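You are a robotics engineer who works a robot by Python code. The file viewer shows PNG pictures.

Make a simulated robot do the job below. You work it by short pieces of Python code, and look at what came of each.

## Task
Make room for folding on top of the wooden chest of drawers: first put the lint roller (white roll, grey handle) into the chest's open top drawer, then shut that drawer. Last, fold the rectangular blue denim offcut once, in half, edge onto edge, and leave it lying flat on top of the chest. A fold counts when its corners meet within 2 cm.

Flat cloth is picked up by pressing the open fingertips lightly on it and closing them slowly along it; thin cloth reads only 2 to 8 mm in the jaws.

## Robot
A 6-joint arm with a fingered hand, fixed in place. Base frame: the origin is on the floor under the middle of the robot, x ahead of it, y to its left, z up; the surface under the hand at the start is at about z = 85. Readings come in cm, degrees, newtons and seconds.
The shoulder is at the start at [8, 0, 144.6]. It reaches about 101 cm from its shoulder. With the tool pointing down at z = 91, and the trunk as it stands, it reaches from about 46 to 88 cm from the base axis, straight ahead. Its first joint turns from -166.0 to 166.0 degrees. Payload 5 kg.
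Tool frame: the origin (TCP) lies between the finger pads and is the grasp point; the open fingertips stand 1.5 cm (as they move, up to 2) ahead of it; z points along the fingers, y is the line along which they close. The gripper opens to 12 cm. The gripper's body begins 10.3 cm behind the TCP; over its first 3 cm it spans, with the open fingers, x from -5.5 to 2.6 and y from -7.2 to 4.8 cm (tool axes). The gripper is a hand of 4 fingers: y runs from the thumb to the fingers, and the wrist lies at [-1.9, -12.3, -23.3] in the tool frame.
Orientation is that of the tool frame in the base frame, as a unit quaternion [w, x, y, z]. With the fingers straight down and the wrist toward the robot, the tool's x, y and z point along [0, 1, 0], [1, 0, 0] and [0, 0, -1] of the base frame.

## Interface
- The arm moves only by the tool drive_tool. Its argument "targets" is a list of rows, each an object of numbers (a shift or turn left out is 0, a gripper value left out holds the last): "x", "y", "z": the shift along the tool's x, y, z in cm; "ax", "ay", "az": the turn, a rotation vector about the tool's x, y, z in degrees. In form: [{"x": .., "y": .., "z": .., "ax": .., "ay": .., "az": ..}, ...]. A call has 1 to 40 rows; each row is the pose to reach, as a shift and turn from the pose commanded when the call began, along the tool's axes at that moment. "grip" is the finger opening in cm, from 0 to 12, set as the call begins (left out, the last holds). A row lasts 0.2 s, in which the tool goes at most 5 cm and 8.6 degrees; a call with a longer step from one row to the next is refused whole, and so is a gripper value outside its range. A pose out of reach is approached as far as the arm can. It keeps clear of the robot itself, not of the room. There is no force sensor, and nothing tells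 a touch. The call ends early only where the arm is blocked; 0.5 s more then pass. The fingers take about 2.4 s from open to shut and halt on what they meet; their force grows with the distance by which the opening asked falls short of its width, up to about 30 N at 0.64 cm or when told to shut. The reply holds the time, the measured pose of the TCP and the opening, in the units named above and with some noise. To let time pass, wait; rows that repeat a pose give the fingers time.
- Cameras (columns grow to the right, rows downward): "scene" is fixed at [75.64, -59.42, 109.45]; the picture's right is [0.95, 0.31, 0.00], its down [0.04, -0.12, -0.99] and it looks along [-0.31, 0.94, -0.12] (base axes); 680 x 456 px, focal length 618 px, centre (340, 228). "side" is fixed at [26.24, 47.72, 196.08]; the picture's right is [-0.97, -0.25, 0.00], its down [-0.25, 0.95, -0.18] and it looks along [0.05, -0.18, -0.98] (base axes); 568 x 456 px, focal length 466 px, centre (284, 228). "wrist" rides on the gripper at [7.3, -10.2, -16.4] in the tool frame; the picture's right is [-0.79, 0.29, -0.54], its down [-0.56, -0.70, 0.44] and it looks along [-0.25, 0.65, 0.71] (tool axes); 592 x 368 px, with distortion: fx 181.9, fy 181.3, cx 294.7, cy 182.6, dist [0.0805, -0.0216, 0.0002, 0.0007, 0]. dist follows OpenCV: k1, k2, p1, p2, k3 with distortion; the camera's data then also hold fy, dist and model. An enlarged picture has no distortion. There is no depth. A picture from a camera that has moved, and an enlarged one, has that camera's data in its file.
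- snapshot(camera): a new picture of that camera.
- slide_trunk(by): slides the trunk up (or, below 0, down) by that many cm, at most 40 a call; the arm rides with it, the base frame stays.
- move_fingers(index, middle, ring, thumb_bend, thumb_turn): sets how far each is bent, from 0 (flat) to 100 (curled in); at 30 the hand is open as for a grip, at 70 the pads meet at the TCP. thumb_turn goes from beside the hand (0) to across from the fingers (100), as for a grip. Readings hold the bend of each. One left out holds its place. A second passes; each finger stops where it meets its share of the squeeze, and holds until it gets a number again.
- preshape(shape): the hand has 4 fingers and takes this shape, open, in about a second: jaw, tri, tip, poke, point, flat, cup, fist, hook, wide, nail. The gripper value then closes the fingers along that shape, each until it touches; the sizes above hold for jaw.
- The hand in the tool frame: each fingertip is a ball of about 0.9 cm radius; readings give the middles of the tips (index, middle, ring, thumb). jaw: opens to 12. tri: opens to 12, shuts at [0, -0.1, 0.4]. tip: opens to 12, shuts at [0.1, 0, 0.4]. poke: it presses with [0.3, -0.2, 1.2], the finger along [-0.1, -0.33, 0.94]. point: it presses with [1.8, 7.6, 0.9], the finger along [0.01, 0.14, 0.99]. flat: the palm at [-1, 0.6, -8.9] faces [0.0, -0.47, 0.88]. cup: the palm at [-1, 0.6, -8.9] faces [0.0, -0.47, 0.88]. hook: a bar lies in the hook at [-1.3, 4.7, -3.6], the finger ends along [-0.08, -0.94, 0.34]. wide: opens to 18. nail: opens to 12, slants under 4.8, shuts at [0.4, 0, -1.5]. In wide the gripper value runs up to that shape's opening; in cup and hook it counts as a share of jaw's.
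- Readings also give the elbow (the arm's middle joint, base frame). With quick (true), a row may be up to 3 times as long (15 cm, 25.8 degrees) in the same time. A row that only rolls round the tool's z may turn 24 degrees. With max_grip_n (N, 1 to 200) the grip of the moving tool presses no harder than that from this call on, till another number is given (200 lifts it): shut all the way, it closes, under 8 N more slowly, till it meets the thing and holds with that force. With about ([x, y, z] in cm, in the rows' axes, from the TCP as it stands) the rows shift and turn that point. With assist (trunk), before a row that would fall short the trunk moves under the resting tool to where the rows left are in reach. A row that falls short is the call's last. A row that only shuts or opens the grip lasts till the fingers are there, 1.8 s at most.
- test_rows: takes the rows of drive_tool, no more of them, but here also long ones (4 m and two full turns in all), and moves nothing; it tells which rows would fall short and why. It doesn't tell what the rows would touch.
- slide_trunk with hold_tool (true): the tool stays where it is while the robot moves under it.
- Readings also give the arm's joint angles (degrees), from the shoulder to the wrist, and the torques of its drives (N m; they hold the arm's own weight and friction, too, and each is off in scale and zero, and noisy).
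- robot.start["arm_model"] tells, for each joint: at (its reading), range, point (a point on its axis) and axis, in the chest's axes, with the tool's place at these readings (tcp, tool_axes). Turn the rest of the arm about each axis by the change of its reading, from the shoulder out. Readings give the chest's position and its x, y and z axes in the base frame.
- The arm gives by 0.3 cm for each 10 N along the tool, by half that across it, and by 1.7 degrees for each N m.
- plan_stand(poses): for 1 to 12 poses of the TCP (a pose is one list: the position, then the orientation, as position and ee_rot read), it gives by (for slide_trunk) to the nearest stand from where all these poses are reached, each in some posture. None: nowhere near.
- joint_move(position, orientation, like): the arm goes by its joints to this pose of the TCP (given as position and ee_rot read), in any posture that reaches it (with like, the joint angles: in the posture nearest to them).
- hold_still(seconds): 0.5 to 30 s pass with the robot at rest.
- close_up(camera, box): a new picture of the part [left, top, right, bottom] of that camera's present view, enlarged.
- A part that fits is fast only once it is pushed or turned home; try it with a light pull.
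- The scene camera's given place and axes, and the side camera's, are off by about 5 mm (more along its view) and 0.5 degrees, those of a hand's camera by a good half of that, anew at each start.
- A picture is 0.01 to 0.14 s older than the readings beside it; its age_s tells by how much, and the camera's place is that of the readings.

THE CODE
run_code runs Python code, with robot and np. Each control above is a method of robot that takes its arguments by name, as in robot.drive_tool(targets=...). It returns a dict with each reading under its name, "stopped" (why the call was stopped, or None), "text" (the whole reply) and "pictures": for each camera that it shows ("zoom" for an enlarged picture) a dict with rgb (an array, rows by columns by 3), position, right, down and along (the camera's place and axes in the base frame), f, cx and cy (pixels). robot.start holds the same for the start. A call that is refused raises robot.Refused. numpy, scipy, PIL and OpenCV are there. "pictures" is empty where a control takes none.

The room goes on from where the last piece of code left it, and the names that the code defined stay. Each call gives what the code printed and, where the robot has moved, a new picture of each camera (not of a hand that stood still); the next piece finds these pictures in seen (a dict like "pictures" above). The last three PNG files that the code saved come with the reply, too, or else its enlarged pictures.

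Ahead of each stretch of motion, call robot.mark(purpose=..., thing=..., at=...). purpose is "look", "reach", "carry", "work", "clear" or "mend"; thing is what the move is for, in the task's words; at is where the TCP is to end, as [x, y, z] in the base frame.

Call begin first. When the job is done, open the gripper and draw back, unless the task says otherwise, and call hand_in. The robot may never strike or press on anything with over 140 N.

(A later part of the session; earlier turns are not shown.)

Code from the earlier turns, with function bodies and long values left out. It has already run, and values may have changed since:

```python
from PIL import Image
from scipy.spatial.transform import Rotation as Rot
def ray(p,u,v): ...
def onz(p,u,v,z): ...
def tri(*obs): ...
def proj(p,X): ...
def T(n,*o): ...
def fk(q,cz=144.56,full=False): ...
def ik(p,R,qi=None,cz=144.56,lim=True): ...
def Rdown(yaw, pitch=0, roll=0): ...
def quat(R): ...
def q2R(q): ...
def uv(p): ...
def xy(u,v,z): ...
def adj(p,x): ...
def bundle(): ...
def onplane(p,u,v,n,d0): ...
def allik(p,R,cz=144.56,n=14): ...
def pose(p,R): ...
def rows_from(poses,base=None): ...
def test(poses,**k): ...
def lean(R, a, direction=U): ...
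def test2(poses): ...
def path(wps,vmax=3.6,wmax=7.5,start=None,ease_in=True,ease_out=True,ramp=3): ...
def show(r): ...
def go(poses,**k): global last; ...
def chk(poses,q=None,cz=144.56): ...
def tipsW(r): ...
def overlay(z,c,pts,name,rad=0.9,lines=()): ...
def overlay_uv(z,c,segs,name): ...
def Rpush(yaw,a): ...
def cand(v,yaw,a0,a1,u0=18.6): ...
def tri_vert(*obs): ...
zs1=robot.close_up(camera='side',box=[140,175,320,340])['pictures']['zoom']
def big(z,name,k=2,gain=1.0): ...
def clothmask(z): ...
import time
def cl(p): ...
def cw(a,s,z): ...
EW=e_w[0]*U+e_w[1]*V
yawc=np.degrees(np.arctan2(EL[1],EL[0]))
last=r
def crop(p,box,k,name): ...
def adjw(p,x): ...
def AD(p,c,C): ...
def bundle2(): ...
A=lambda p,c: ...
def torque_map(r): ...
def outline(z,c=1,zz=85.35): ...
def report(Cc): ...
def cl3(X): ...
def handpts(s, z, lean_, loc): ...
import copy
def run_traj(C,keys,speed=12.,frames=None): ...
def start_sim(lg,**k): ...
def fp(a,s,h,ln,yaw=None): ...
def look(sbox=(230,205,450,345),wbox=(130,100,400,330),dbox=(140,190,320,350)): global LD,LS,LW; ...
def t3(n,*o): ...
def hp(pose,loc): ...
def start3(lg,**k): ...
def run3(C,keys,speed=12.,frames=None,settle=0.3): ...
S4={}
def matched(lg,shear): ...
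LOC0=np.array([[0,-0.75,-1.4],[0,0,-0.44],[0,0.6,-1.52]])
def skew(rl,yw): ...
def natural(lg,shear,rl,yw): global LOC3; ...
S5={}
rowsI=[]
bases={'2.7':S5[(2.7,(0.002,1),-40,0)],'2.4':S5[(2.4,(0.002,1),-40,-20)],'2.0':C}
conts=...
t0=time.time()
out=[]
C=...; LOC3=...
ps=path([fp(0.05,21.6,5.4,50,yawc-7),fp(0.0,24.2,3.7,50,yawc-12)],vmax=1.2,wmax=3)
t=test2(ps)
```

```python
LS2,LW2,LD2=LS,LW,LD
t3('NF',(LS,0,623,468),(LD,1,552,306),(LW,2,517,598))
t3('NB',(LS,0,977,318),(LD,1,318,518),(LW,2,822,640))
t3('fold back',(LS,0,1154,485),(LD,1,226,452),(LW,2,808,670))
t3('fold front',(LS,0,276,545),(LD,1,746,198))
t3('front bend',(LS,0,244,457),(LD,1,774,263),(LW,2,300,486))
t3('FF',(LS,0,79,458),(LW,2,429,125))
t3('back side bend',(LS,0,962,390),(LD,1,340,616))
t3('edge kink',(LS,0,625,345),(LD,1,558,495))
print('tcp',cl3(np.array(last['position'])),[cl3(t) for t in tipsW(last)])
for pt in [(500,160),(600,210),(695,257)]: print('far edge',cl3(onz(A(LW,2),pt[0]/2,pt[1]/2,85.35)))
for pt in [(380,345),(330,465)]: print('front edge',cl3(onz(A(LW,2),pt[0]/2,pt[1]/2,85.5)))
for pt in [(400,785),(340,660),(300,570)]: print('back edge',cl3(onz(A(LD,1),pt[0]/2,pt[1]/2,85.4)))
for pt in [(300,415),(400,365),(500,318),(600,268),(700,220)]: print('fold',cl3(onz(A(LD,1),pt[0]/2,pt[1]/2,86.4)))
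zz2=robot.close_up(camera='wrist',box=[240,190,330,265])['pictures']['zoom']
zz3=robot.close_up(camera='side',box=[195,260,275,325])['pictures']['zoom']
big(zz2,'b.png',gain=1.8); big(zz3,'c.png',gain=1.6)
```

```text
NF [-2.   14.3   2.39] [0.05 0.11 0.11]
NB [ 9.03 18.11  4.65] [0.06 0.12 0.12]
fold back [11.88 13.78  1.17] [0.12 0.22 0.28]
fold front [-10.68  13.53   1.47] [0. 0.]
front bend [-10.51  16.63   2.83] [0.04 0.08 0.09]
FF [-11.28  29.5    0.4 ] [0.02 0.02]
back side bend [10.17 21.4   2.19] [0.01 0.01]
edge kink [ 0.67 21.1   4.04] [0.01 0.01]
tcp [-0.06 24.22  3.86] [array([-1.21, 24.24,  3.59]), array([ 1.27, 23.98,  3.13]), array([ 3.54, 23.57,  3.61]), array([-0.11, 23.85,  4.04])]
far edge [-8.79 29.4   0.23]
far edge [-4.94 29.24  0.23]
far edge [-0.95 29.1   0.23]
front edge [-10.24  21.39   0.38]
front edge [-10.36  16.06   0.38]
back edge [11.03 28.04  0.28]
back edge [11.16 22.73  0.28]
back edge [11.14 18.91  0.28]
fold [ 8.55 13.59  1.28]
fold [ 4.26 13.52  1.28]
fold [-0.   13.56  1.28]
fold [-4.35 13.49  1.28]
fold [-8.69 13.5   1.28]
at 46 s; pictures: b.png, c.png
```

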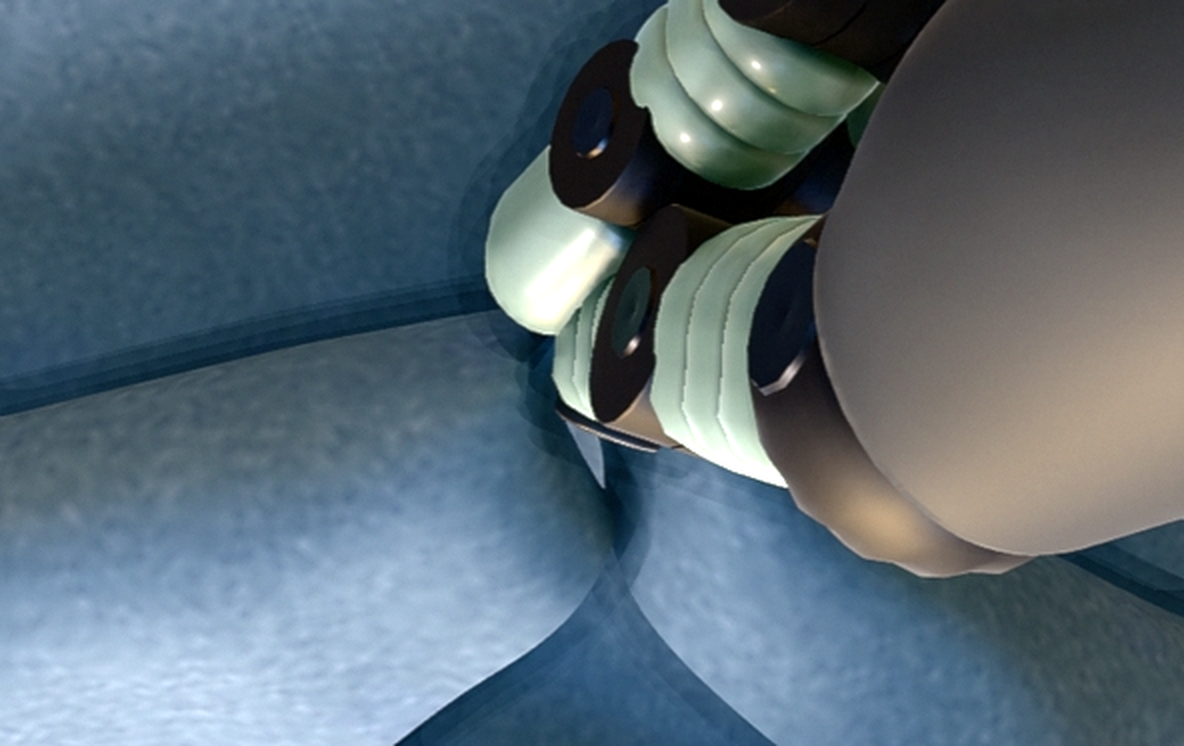

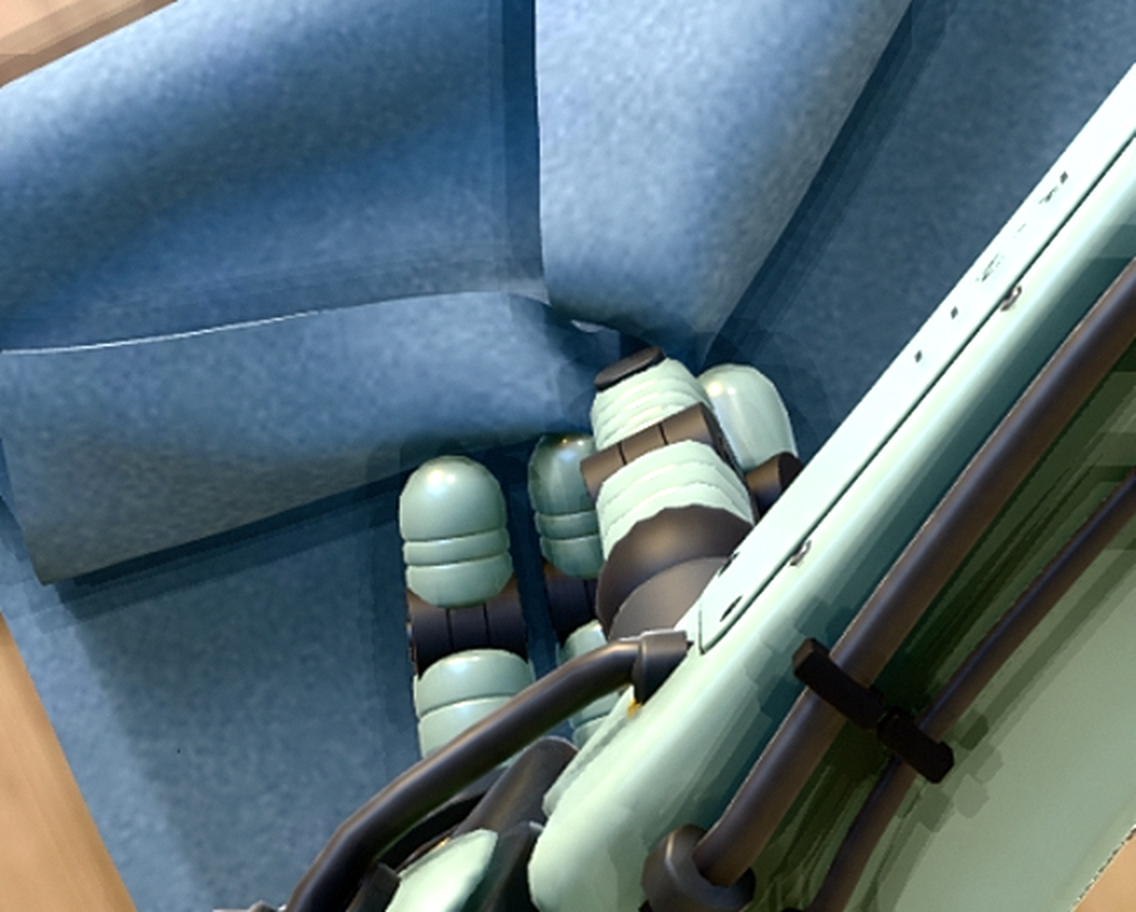

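```python
look(sbox=(240,225,430,330),wbox=(130,90,400,330),dbox=(150,200,320,350))
print(np.abs(LD['rgb'].astype(int)-LD2['rgb']).mean())
for B in (S4[(2.3,(0.6,0.6))],S4[(2.0,(0.002,1))]):
    C=copy.deepcopy(B); LOC3=LOC0
    run3(C,[(0.2,21.6,5.5,50,-7,0),(0.2,24.2,3.85,50,-12,0)],speed=8); X=C.x.reshape(15,25,3); f0=X[7,8:,1].min()
    for s_,h_ in ((26.0,3.0),(27.0,3.0)):
        D=copy.deepcopy(C); run3(D,[(0.2,s_,h_,50,-12,0)],speed=6); f1=D.x.reshape(15,25,3)[7,8:,1].min(); D.step(1.0)
        print('fold at 24.2: %.2f'%f0,s_,'fold %.2f'%f1,'after %.2f'%D.x[:,1].min(),'loop h %.2f'%D.x[:,2].max(),D.corners().round(1).tolist())
```

```text
1.0225449921752738
fold at 24.2: 14.44 26.0 fold 14.94 after 14.83 loop h 2.07 [[-10.9, 29.3, 0.4], [11.3, 29.0, 0.4], [-11.1, 28.9, 0.1], [11.1, 28.9, 0.1]]
fold at 24.2: 14.44 27.0 fold 15.53 after 15.51 loop h 2.10 [[-10.9, 30.3, 0.4], [11.3, 30.1, 0.4], [-11.1, 28.9, 0.1], [11.1, 28.9, 0.1]]
fold at 24.2: 14.20 26.0 fold 14.77 after 14.66 loop h 2.38 [[-1.7, 17.2, 1.4], [11.2, 29.0, 0.4], [-11.1, 28.9, 0.1], [11.1, 28.9, 0.1]]
fold at 24.2: 14.20 27.0 fold 15.43 after 15.42 loop h 2.40 [[-1.9, 17.8, 1.4], [11.2, 30.0, 0.4], [-11.1, 28.9, 0.1], [11.1, 28.9, 0.1]]
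at 49 s; pictures: a.png, b.png, c.png
```

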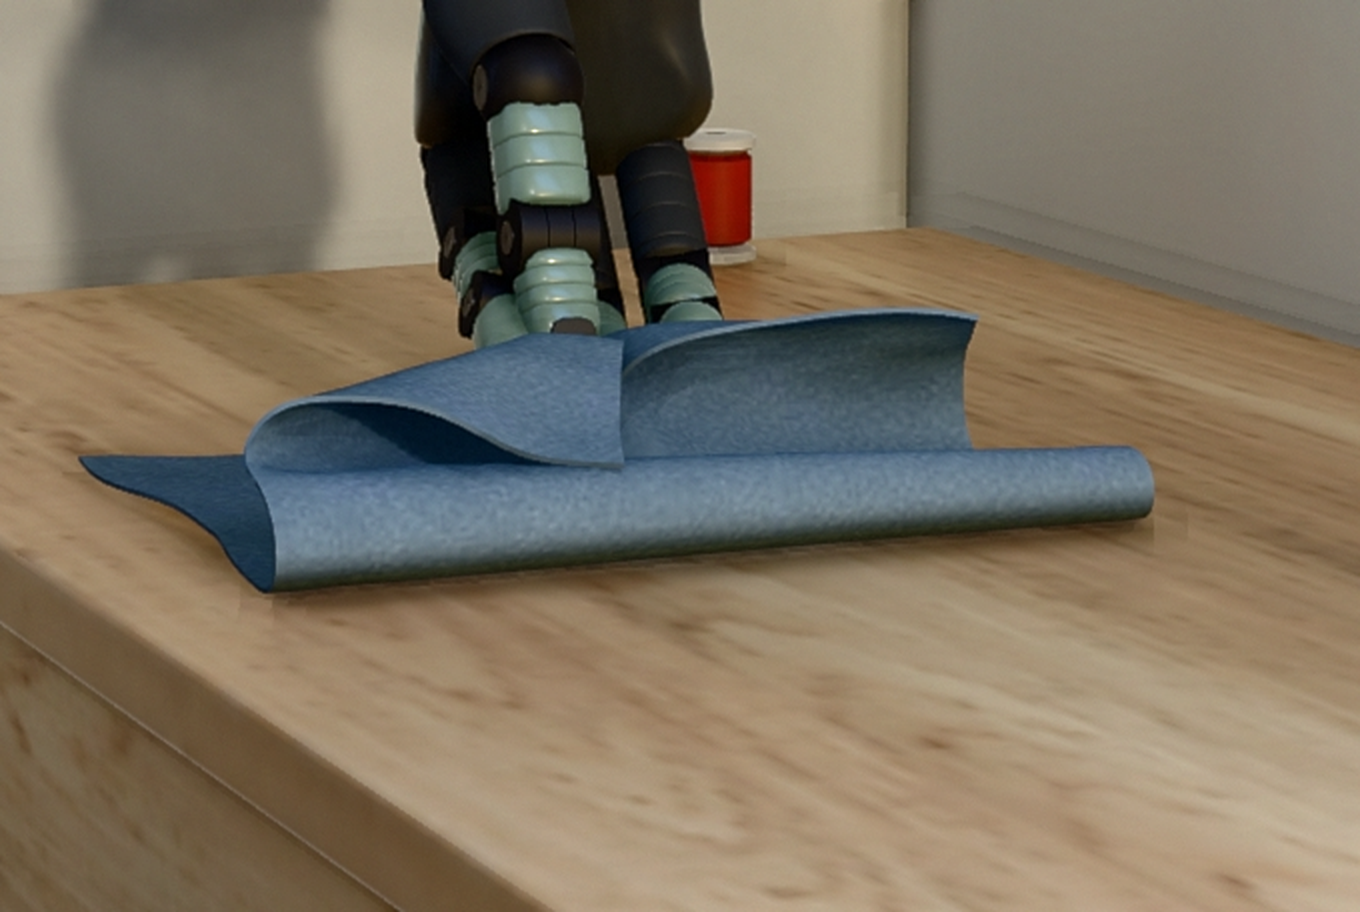

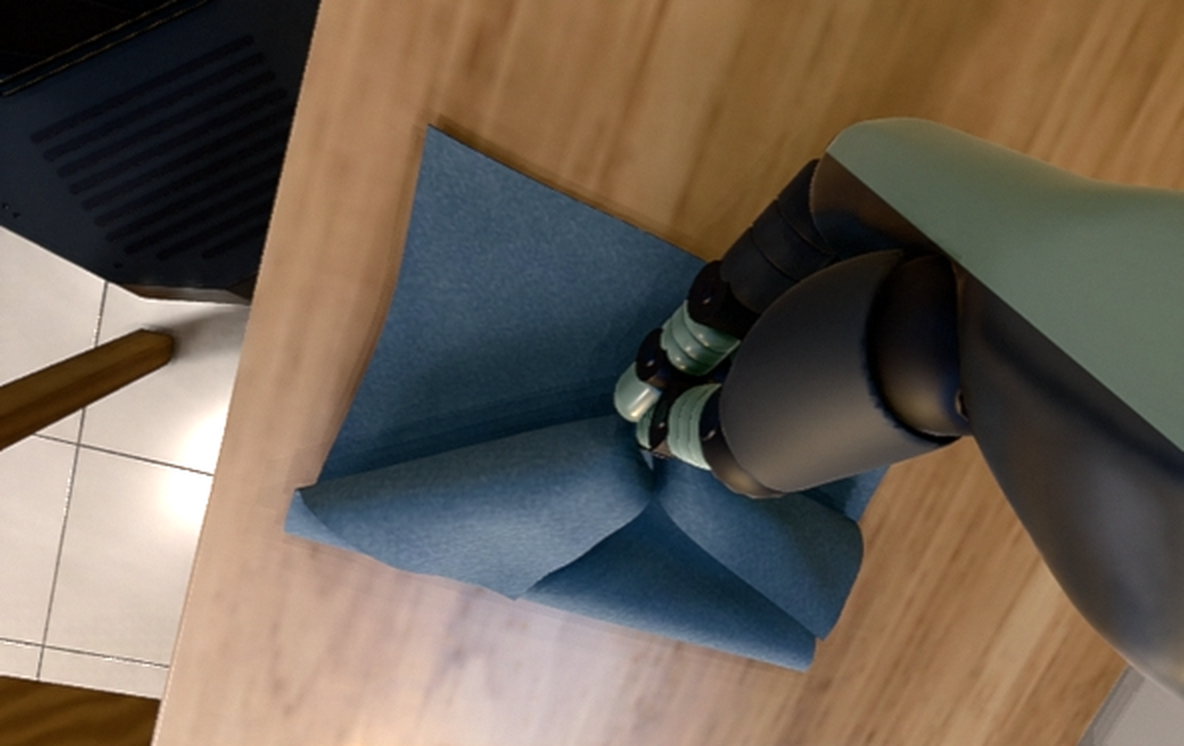

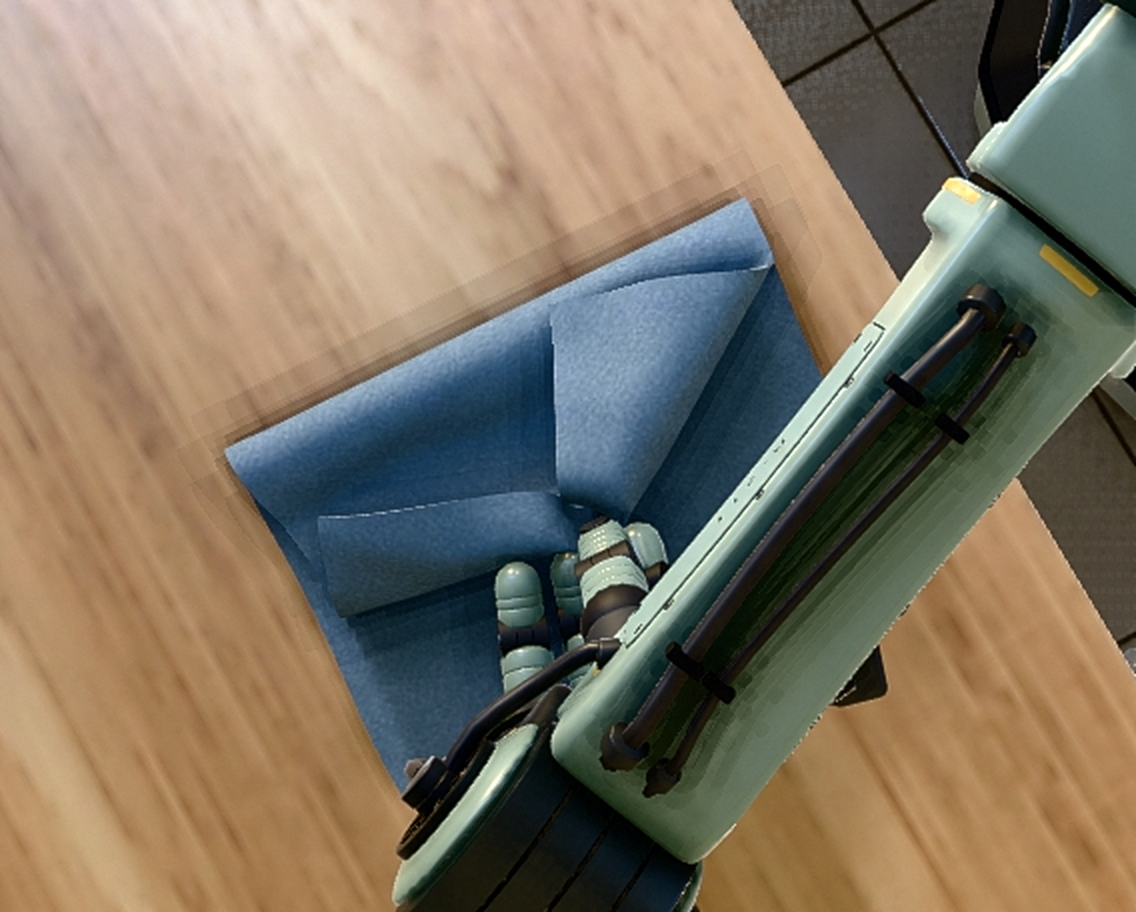

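```python
LOCe=np.array([[0,-0.8,-1.9],[0,0,-0.97],[0,0.5,-2.09]])
def matched2(lg,shear):
    global LOC3
    LOC3=LOCe
    C=Cloth(lg,ns=25,s0=-0.6,shear=shear); idx=C.I[7,0:3]; P0=C.x[idx].copy(); C.pose=np.array([0,1.2,2.2,0,0,0.]); P1=hp(C.pose,LOC3); C.idx=idx
    C.step(0.3,lambda t:(idx,P0+(P1-P0)*t+np.array([[0,0,0],[0,0,1.],[0,0,0]])*0.9*(np.sqrt(t)-t)))
    run3(C,[(0,3.5,6,0,0,0),(0,8,8.6,14,0,0)],settle=0.05)
    ci=np.array([C.I[0,0],C.I[-1,0]]); idx=np.r_[C.idx,ci]
    K=[(C.pose,C.x[ci].copy()),((0,14,9.8,34,0,0.),[[-1.5,8,3.8],[10.0,9.5,9.8]]),((0.2,20,8.5,48,0,0.),[[-0.8,11.65,3.3],[10.3,16.3,9.5]]),((0.3,24.2,3.9,50,-12,0.),[[-2,14.3,2.6],[9.0,18.1,4.65]])]
    PP=[np.r_[hp(k,LOC3),np.array(c)] for k,c in K]
    for Pa,Pb in zip(PP[:-1],PP[1:]): C.step(0.5,lambda t:(idx,Pa+(Pb-Pa)*t))
    C.step(0.3,lambda t:(idx,PP[-1])); C.pose=np.array(K[-1][0]); im=C.draw(6); C.step(0.8,lambda t:(C.idx,PP[-1][:3])); return C,im
t0=time.time(); S6={}; rowsI=[]
for key in [(2.0,(0.002,1)),(2.2,(0.002,1)),(2.4,(0.002,1)),(2.1,(0.6,0.6)),(2.3,(0.6,0.6))]:
    C,im=matched2(*key); S6[key]=C; rowsI.append(np.vstack([im,C.draw(6)])); print(key,C.corners()[:2].round(1).tolist(),'fold s',C.x.reshape(15,25,3)[7,8:,1].min().round(2),round(time.time()-t0))
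Image.fromarray(np.hstack(rowsI)).save('a.png')
```

```text
(2.0, (0.002, 1)) [[-1.5, 15.6, 1.9], [11.1, 24.1, 3.5]] fold s 13.15 4
(2.2, (0.002, 1)) [[-10.5, 26.0, 1.8], [11.1, 23.9, 4.0]] fold s 13.27 7
(2.4, (0.002, 1)) [[-10.6, 25.9, 2.1], [11.1, 23.9, 4.1]] fold s 13.33 11
(2.1, (0.6, 0.6)) [[-10.9, 25.3, 3.1], [11.1, 23.6, 4.2]] fold s 13.29 15
(2.3, (0.6, 0.6)) [[-10.9, 25.4, 3.0], [11.0, 23.9, 4.2]] fold s 13.33 18
at 49 s; pictures: a.png
```

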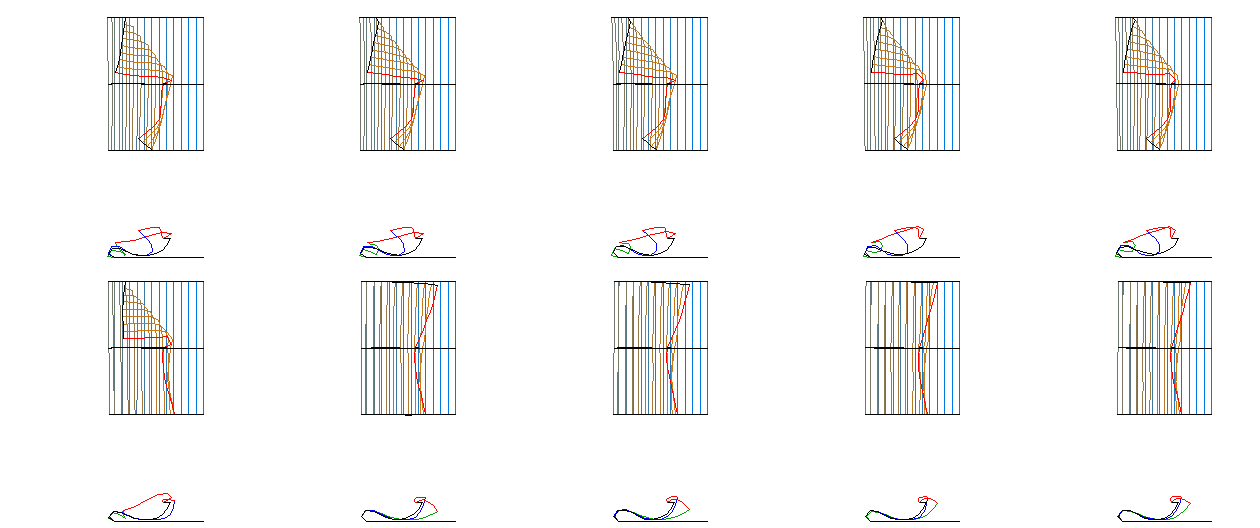

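```python
ps=path([fp(0.0,27.0,3.0,50,yawc-12)],vmax=0.9,ramp=2)
r=go(ps)
look(sbox=(240,225,430,330),wbox=(130,90,400,330),dbox=(150,200,320,350))
Cc=outline(LD,1,86.4)
print([(a,Cc[np.abs(Cc[:,0]-a)<0.3,1].min().round(2)) for a in (-9,-5,0,5,9)])
```

```text
stopped None t 51.5 pos [34.78, 47.6, 88.03] uv [58.25  9.07 88.03] w 0.0
 err [-0.13  0.06 -0.09] rot [-0.16 -0.04 -0.02]
 q [-67.5, 40.1, 0.0, 40.3, -10.2, -88.8, -50.1] tq [0.1, 24.09, -0.06, 3.8, -0.11, -0.18, -0.3]
 tips [[1.19, 0.12, 0.52], [-1.36, 0.52, 0.42], [-3.65, 0.26, 0.08], [-0.02, -0.37, 0.17]] bend [70.0, 71.0, 71.0, 70.0, 100.0] chest z 150.68
[(-9, np.float64(15.09)), (-5, np.float64(15.15)), (0, np.float64(15.22)), (5, np.float64(15.22)), (9, np.float64(15.21))]
at 52 s; pictures: scene, wrist, side, a.png, b.png, c.png
```

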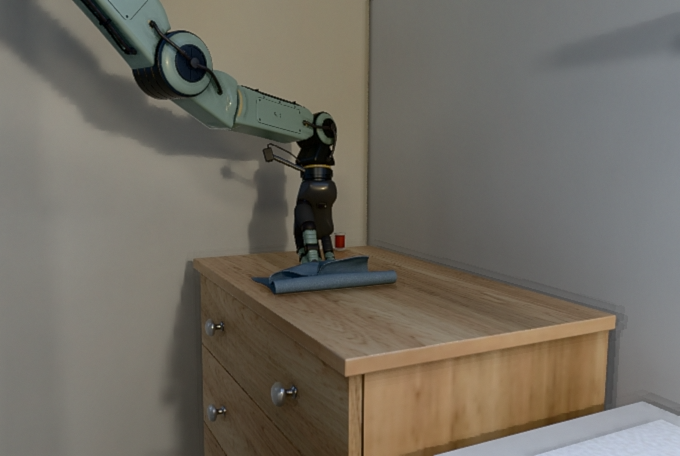

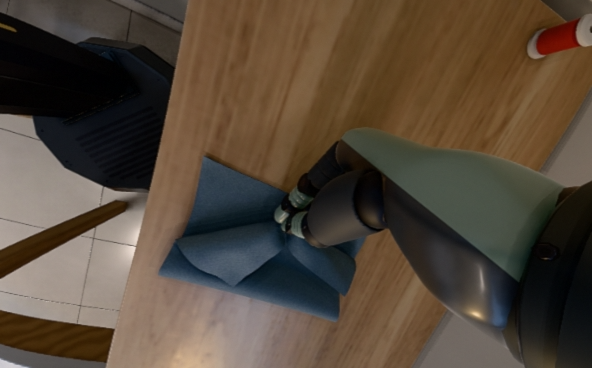

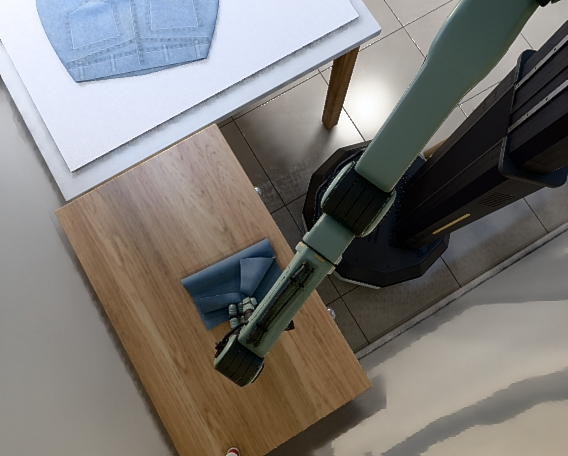

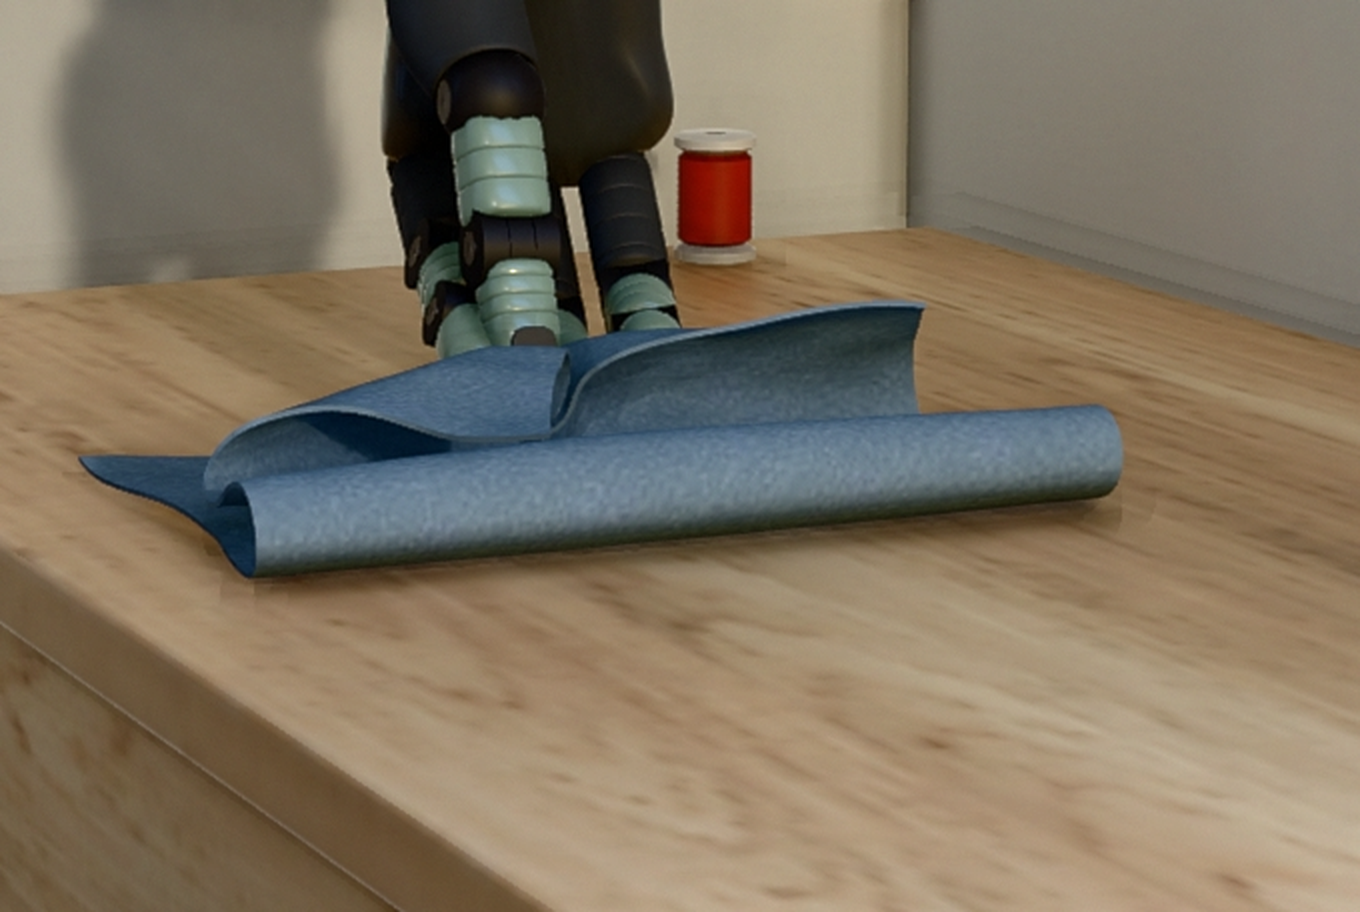

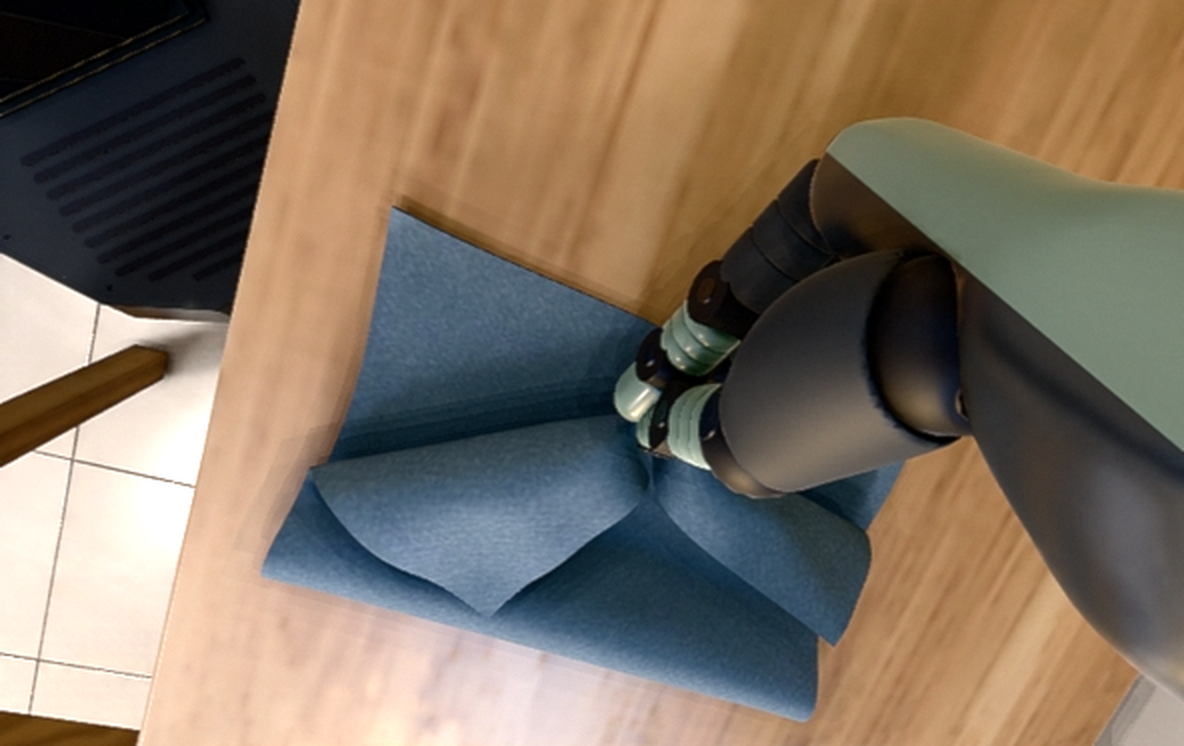

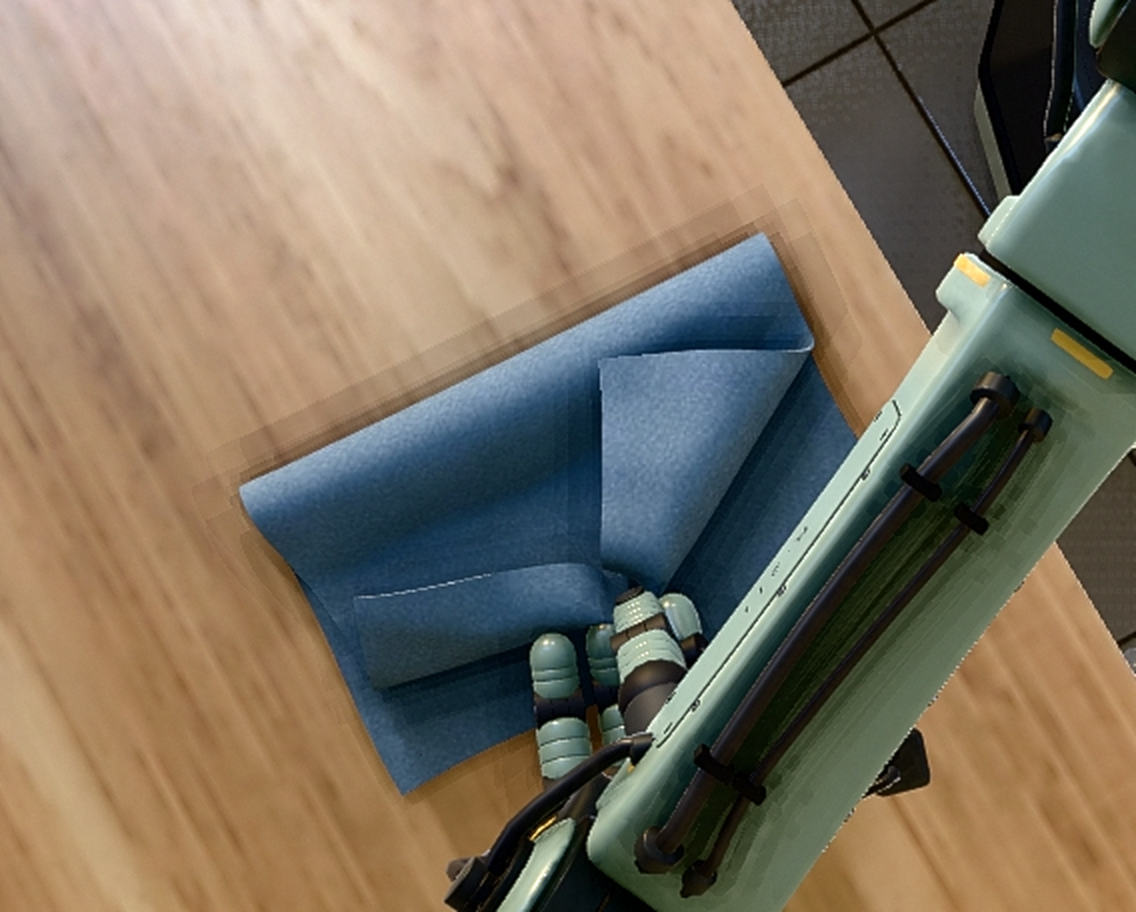

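```python
LS3,LW3,LD3=LS,LW,LD
t3('NF',(LS,0,552,434),(LD,1,600,360),(LW,2,491,614))
t3('NB',(LS,0,923,305),(LD,1,354,598),(LW,2,836,645))
t3('fold back',(LS,0,1123,450),(LD,1,240,487))
t3('fold front',(LS,0,256,535),(LD,1,763,233))
t3('front bend',(LS,0,204,478),(LD,1,813,345),(LW,2,312,468))
t3('FF',(LS,0,79,458),(LW,2,393,206))
t3('back side bend',(LS,0,913,370),(LD,1,373,688),(LW,2,870,545))
print('FB',cl3(onz(A(LD,1),402/2,795/2,85.35)))
for pt in [(1105,405),(1105,497)]: print('loop back',cl3(onplane(A(LS,0),pt[0]/2,pt[1]/2,EW,cw(11.7,0,0)@EW)))
for pt in [(240,483),(250,577)]: print('loop front',cl3(onplane(A(LS,0),pt[0]/2,pt[1]/2,EW,cw(-10.6,0,0)@EW)))
zz3=robot.close_up(camera='side',box=[172,262,232,335])['pictures']['zoom']
zz4=robot.close_up(camera='side',box=[235,230,300,295])['pictures']['zoom']
zz2=robot.close_up(camera='wrist',box=[140,190,240,290])['pictures']['zoom']
big(zz3,'a.png',gain=1.7); big(zz4,'b.png',gain=1.7); big(zz2,'c.png',gain=1.7)
C00=outline(zs1)
for s_ in (0.5,3,6,9,12,15,18,21,24,27):
    k=np.abs(C00[:,1]-s_)<0.3; print(s_,C00[k,0].min().round(2),C00[k,0].max().round(2),end=' | ')
```

```text
NF [-2.83 17.13  2.62] [0.17 0.16 0.24]
NB [ 9.1  21.47  4.39] [0.1  0.21 0.22]
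fold back [11.68 15.19  1.7 ] [0.02 0.02]
fold front [-10.69  15.07   1.37] [0.01 0.01]
front bend [-10.56  20.08   1.62] [0.08 0.16 0.19]
FF [-11.32  29.69   0.38] [0.11 0.11]
back side bend [10.17 24.55  2.06] [0.11 0.15 0.19]
FB [11.13 28.41  0.23]
loop back [11.7  16.3   2.63]
loop back [11.7  16.21  0.29]
loop front [-10.6   16.71   2.25]
loop front [-10.6   15.93   0.19]
0.5 -11.3 11.05 | 3 -11.19 10.93 | 6 -10.78 10.91 | 9 -10.41 11.3 | 12 -10.4 11.74 | 15 -10.46 11.79 | 18 -10.37 11.56 | 21 -10.25 11.28 | 24 -10.46 11.2 | 27 -10.99 11.16 |
at 52 s; pictures: a.png, b.png, c.png
```

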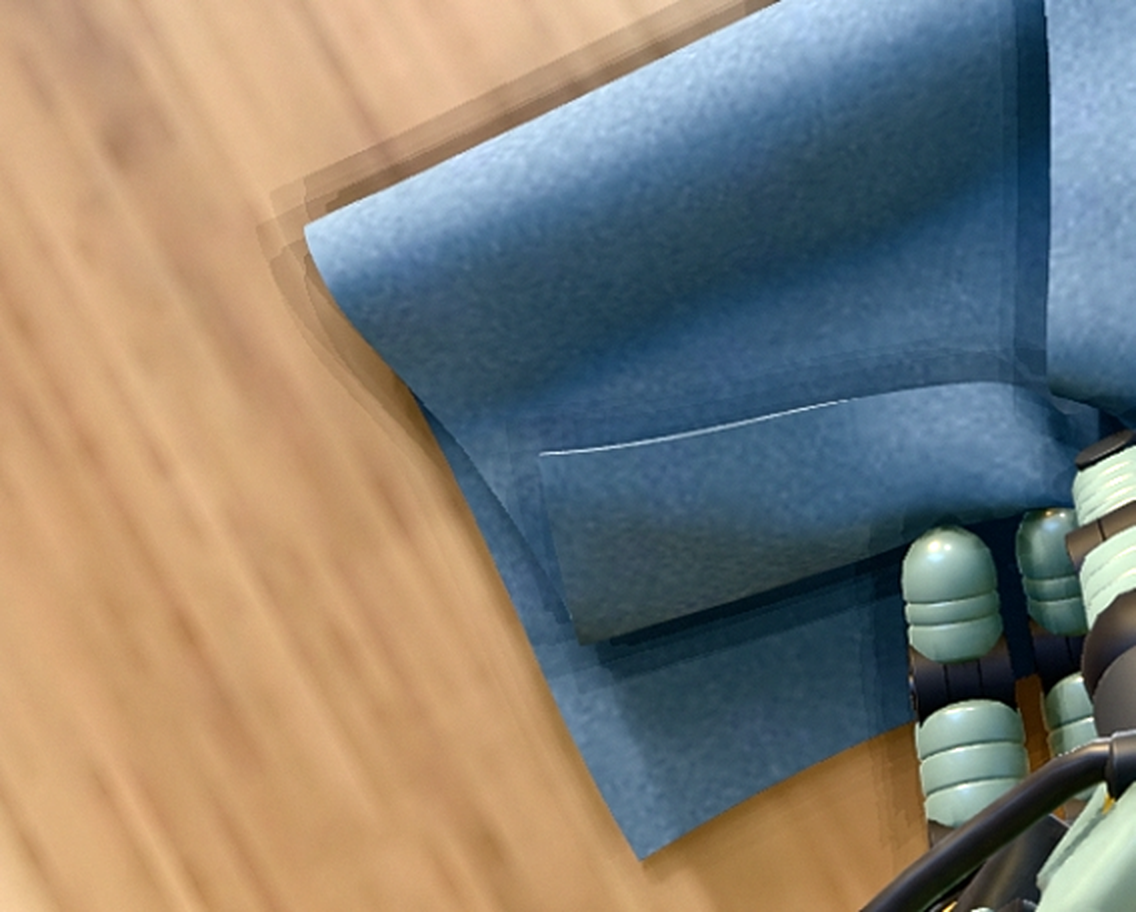

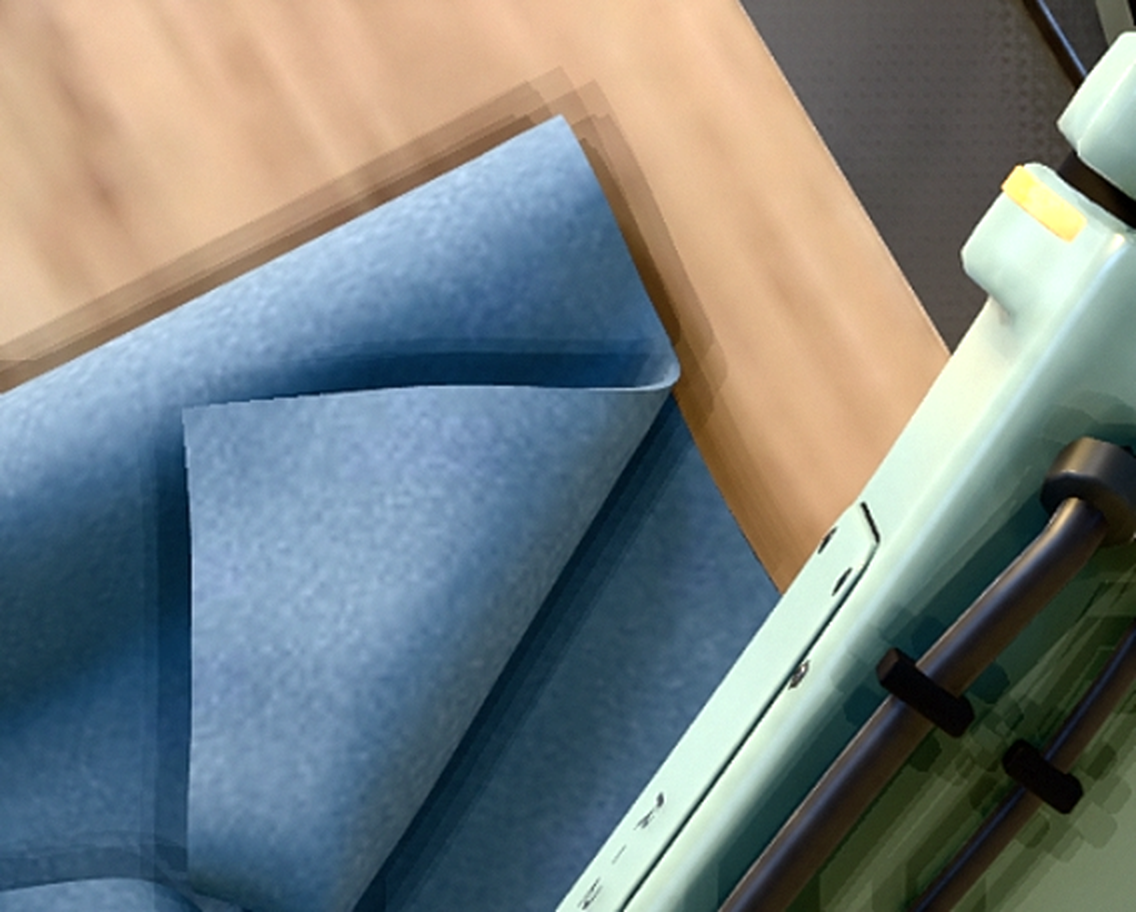

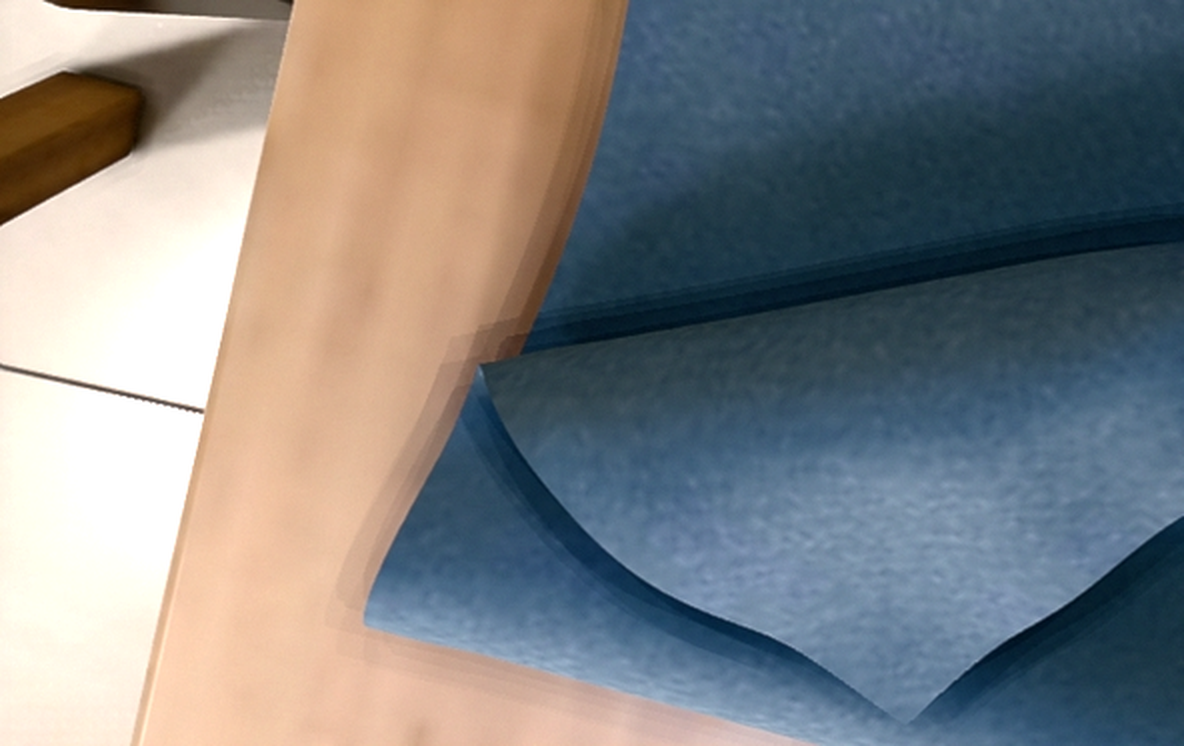

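```python
r=go(path([fp(0.85,26.95,3.0,50,yawc-12)],vmax=0.5,ramp=1))
look(sbox=(240,225,430,330),wbox=(130,90,400,330),dbox=(150,200,320,350))
Cc=outline(LD,1,86.4)
print([(a,Cc[np.abs(Cc[:,0]-a)<0.3,1].min().round(2)) for a in (-9,-5,0,5,9)])
```

```text
stopped None t 52.4 pos [35.55, 48.06, 88.12] uv [59.12  8.85 88.12] w 0.0
 err [-0.03  0.    0.  ] rot [-0.22 -0.01  0.1 ]
 q [-67.0, 42.1, 0.0, 36.5, -10.2, -87.0, -50.2] tq [-0.23, 25.47, -0.3, 3.35, -0.12, -0.19, -0.23]
 tips [[1.19, 0.12, 0.52], [-1.36, 0.52, 0.42], [-3.65, 0.26, 0.08], [-0.02, -0.37, 0.17]] bend [70.0, 71.0, 71.0, 70.0, 100.0] chest z 150.67
[(-9, np.float64(15.45)), (-5, np.float64(15.33)), (0, np.float64(15.15)), (5, np.float64(14.97)), (9, np.float64(14.79))]
at 53 s; pictures: scene, wrist, side, a.png, b.png, c.png
```

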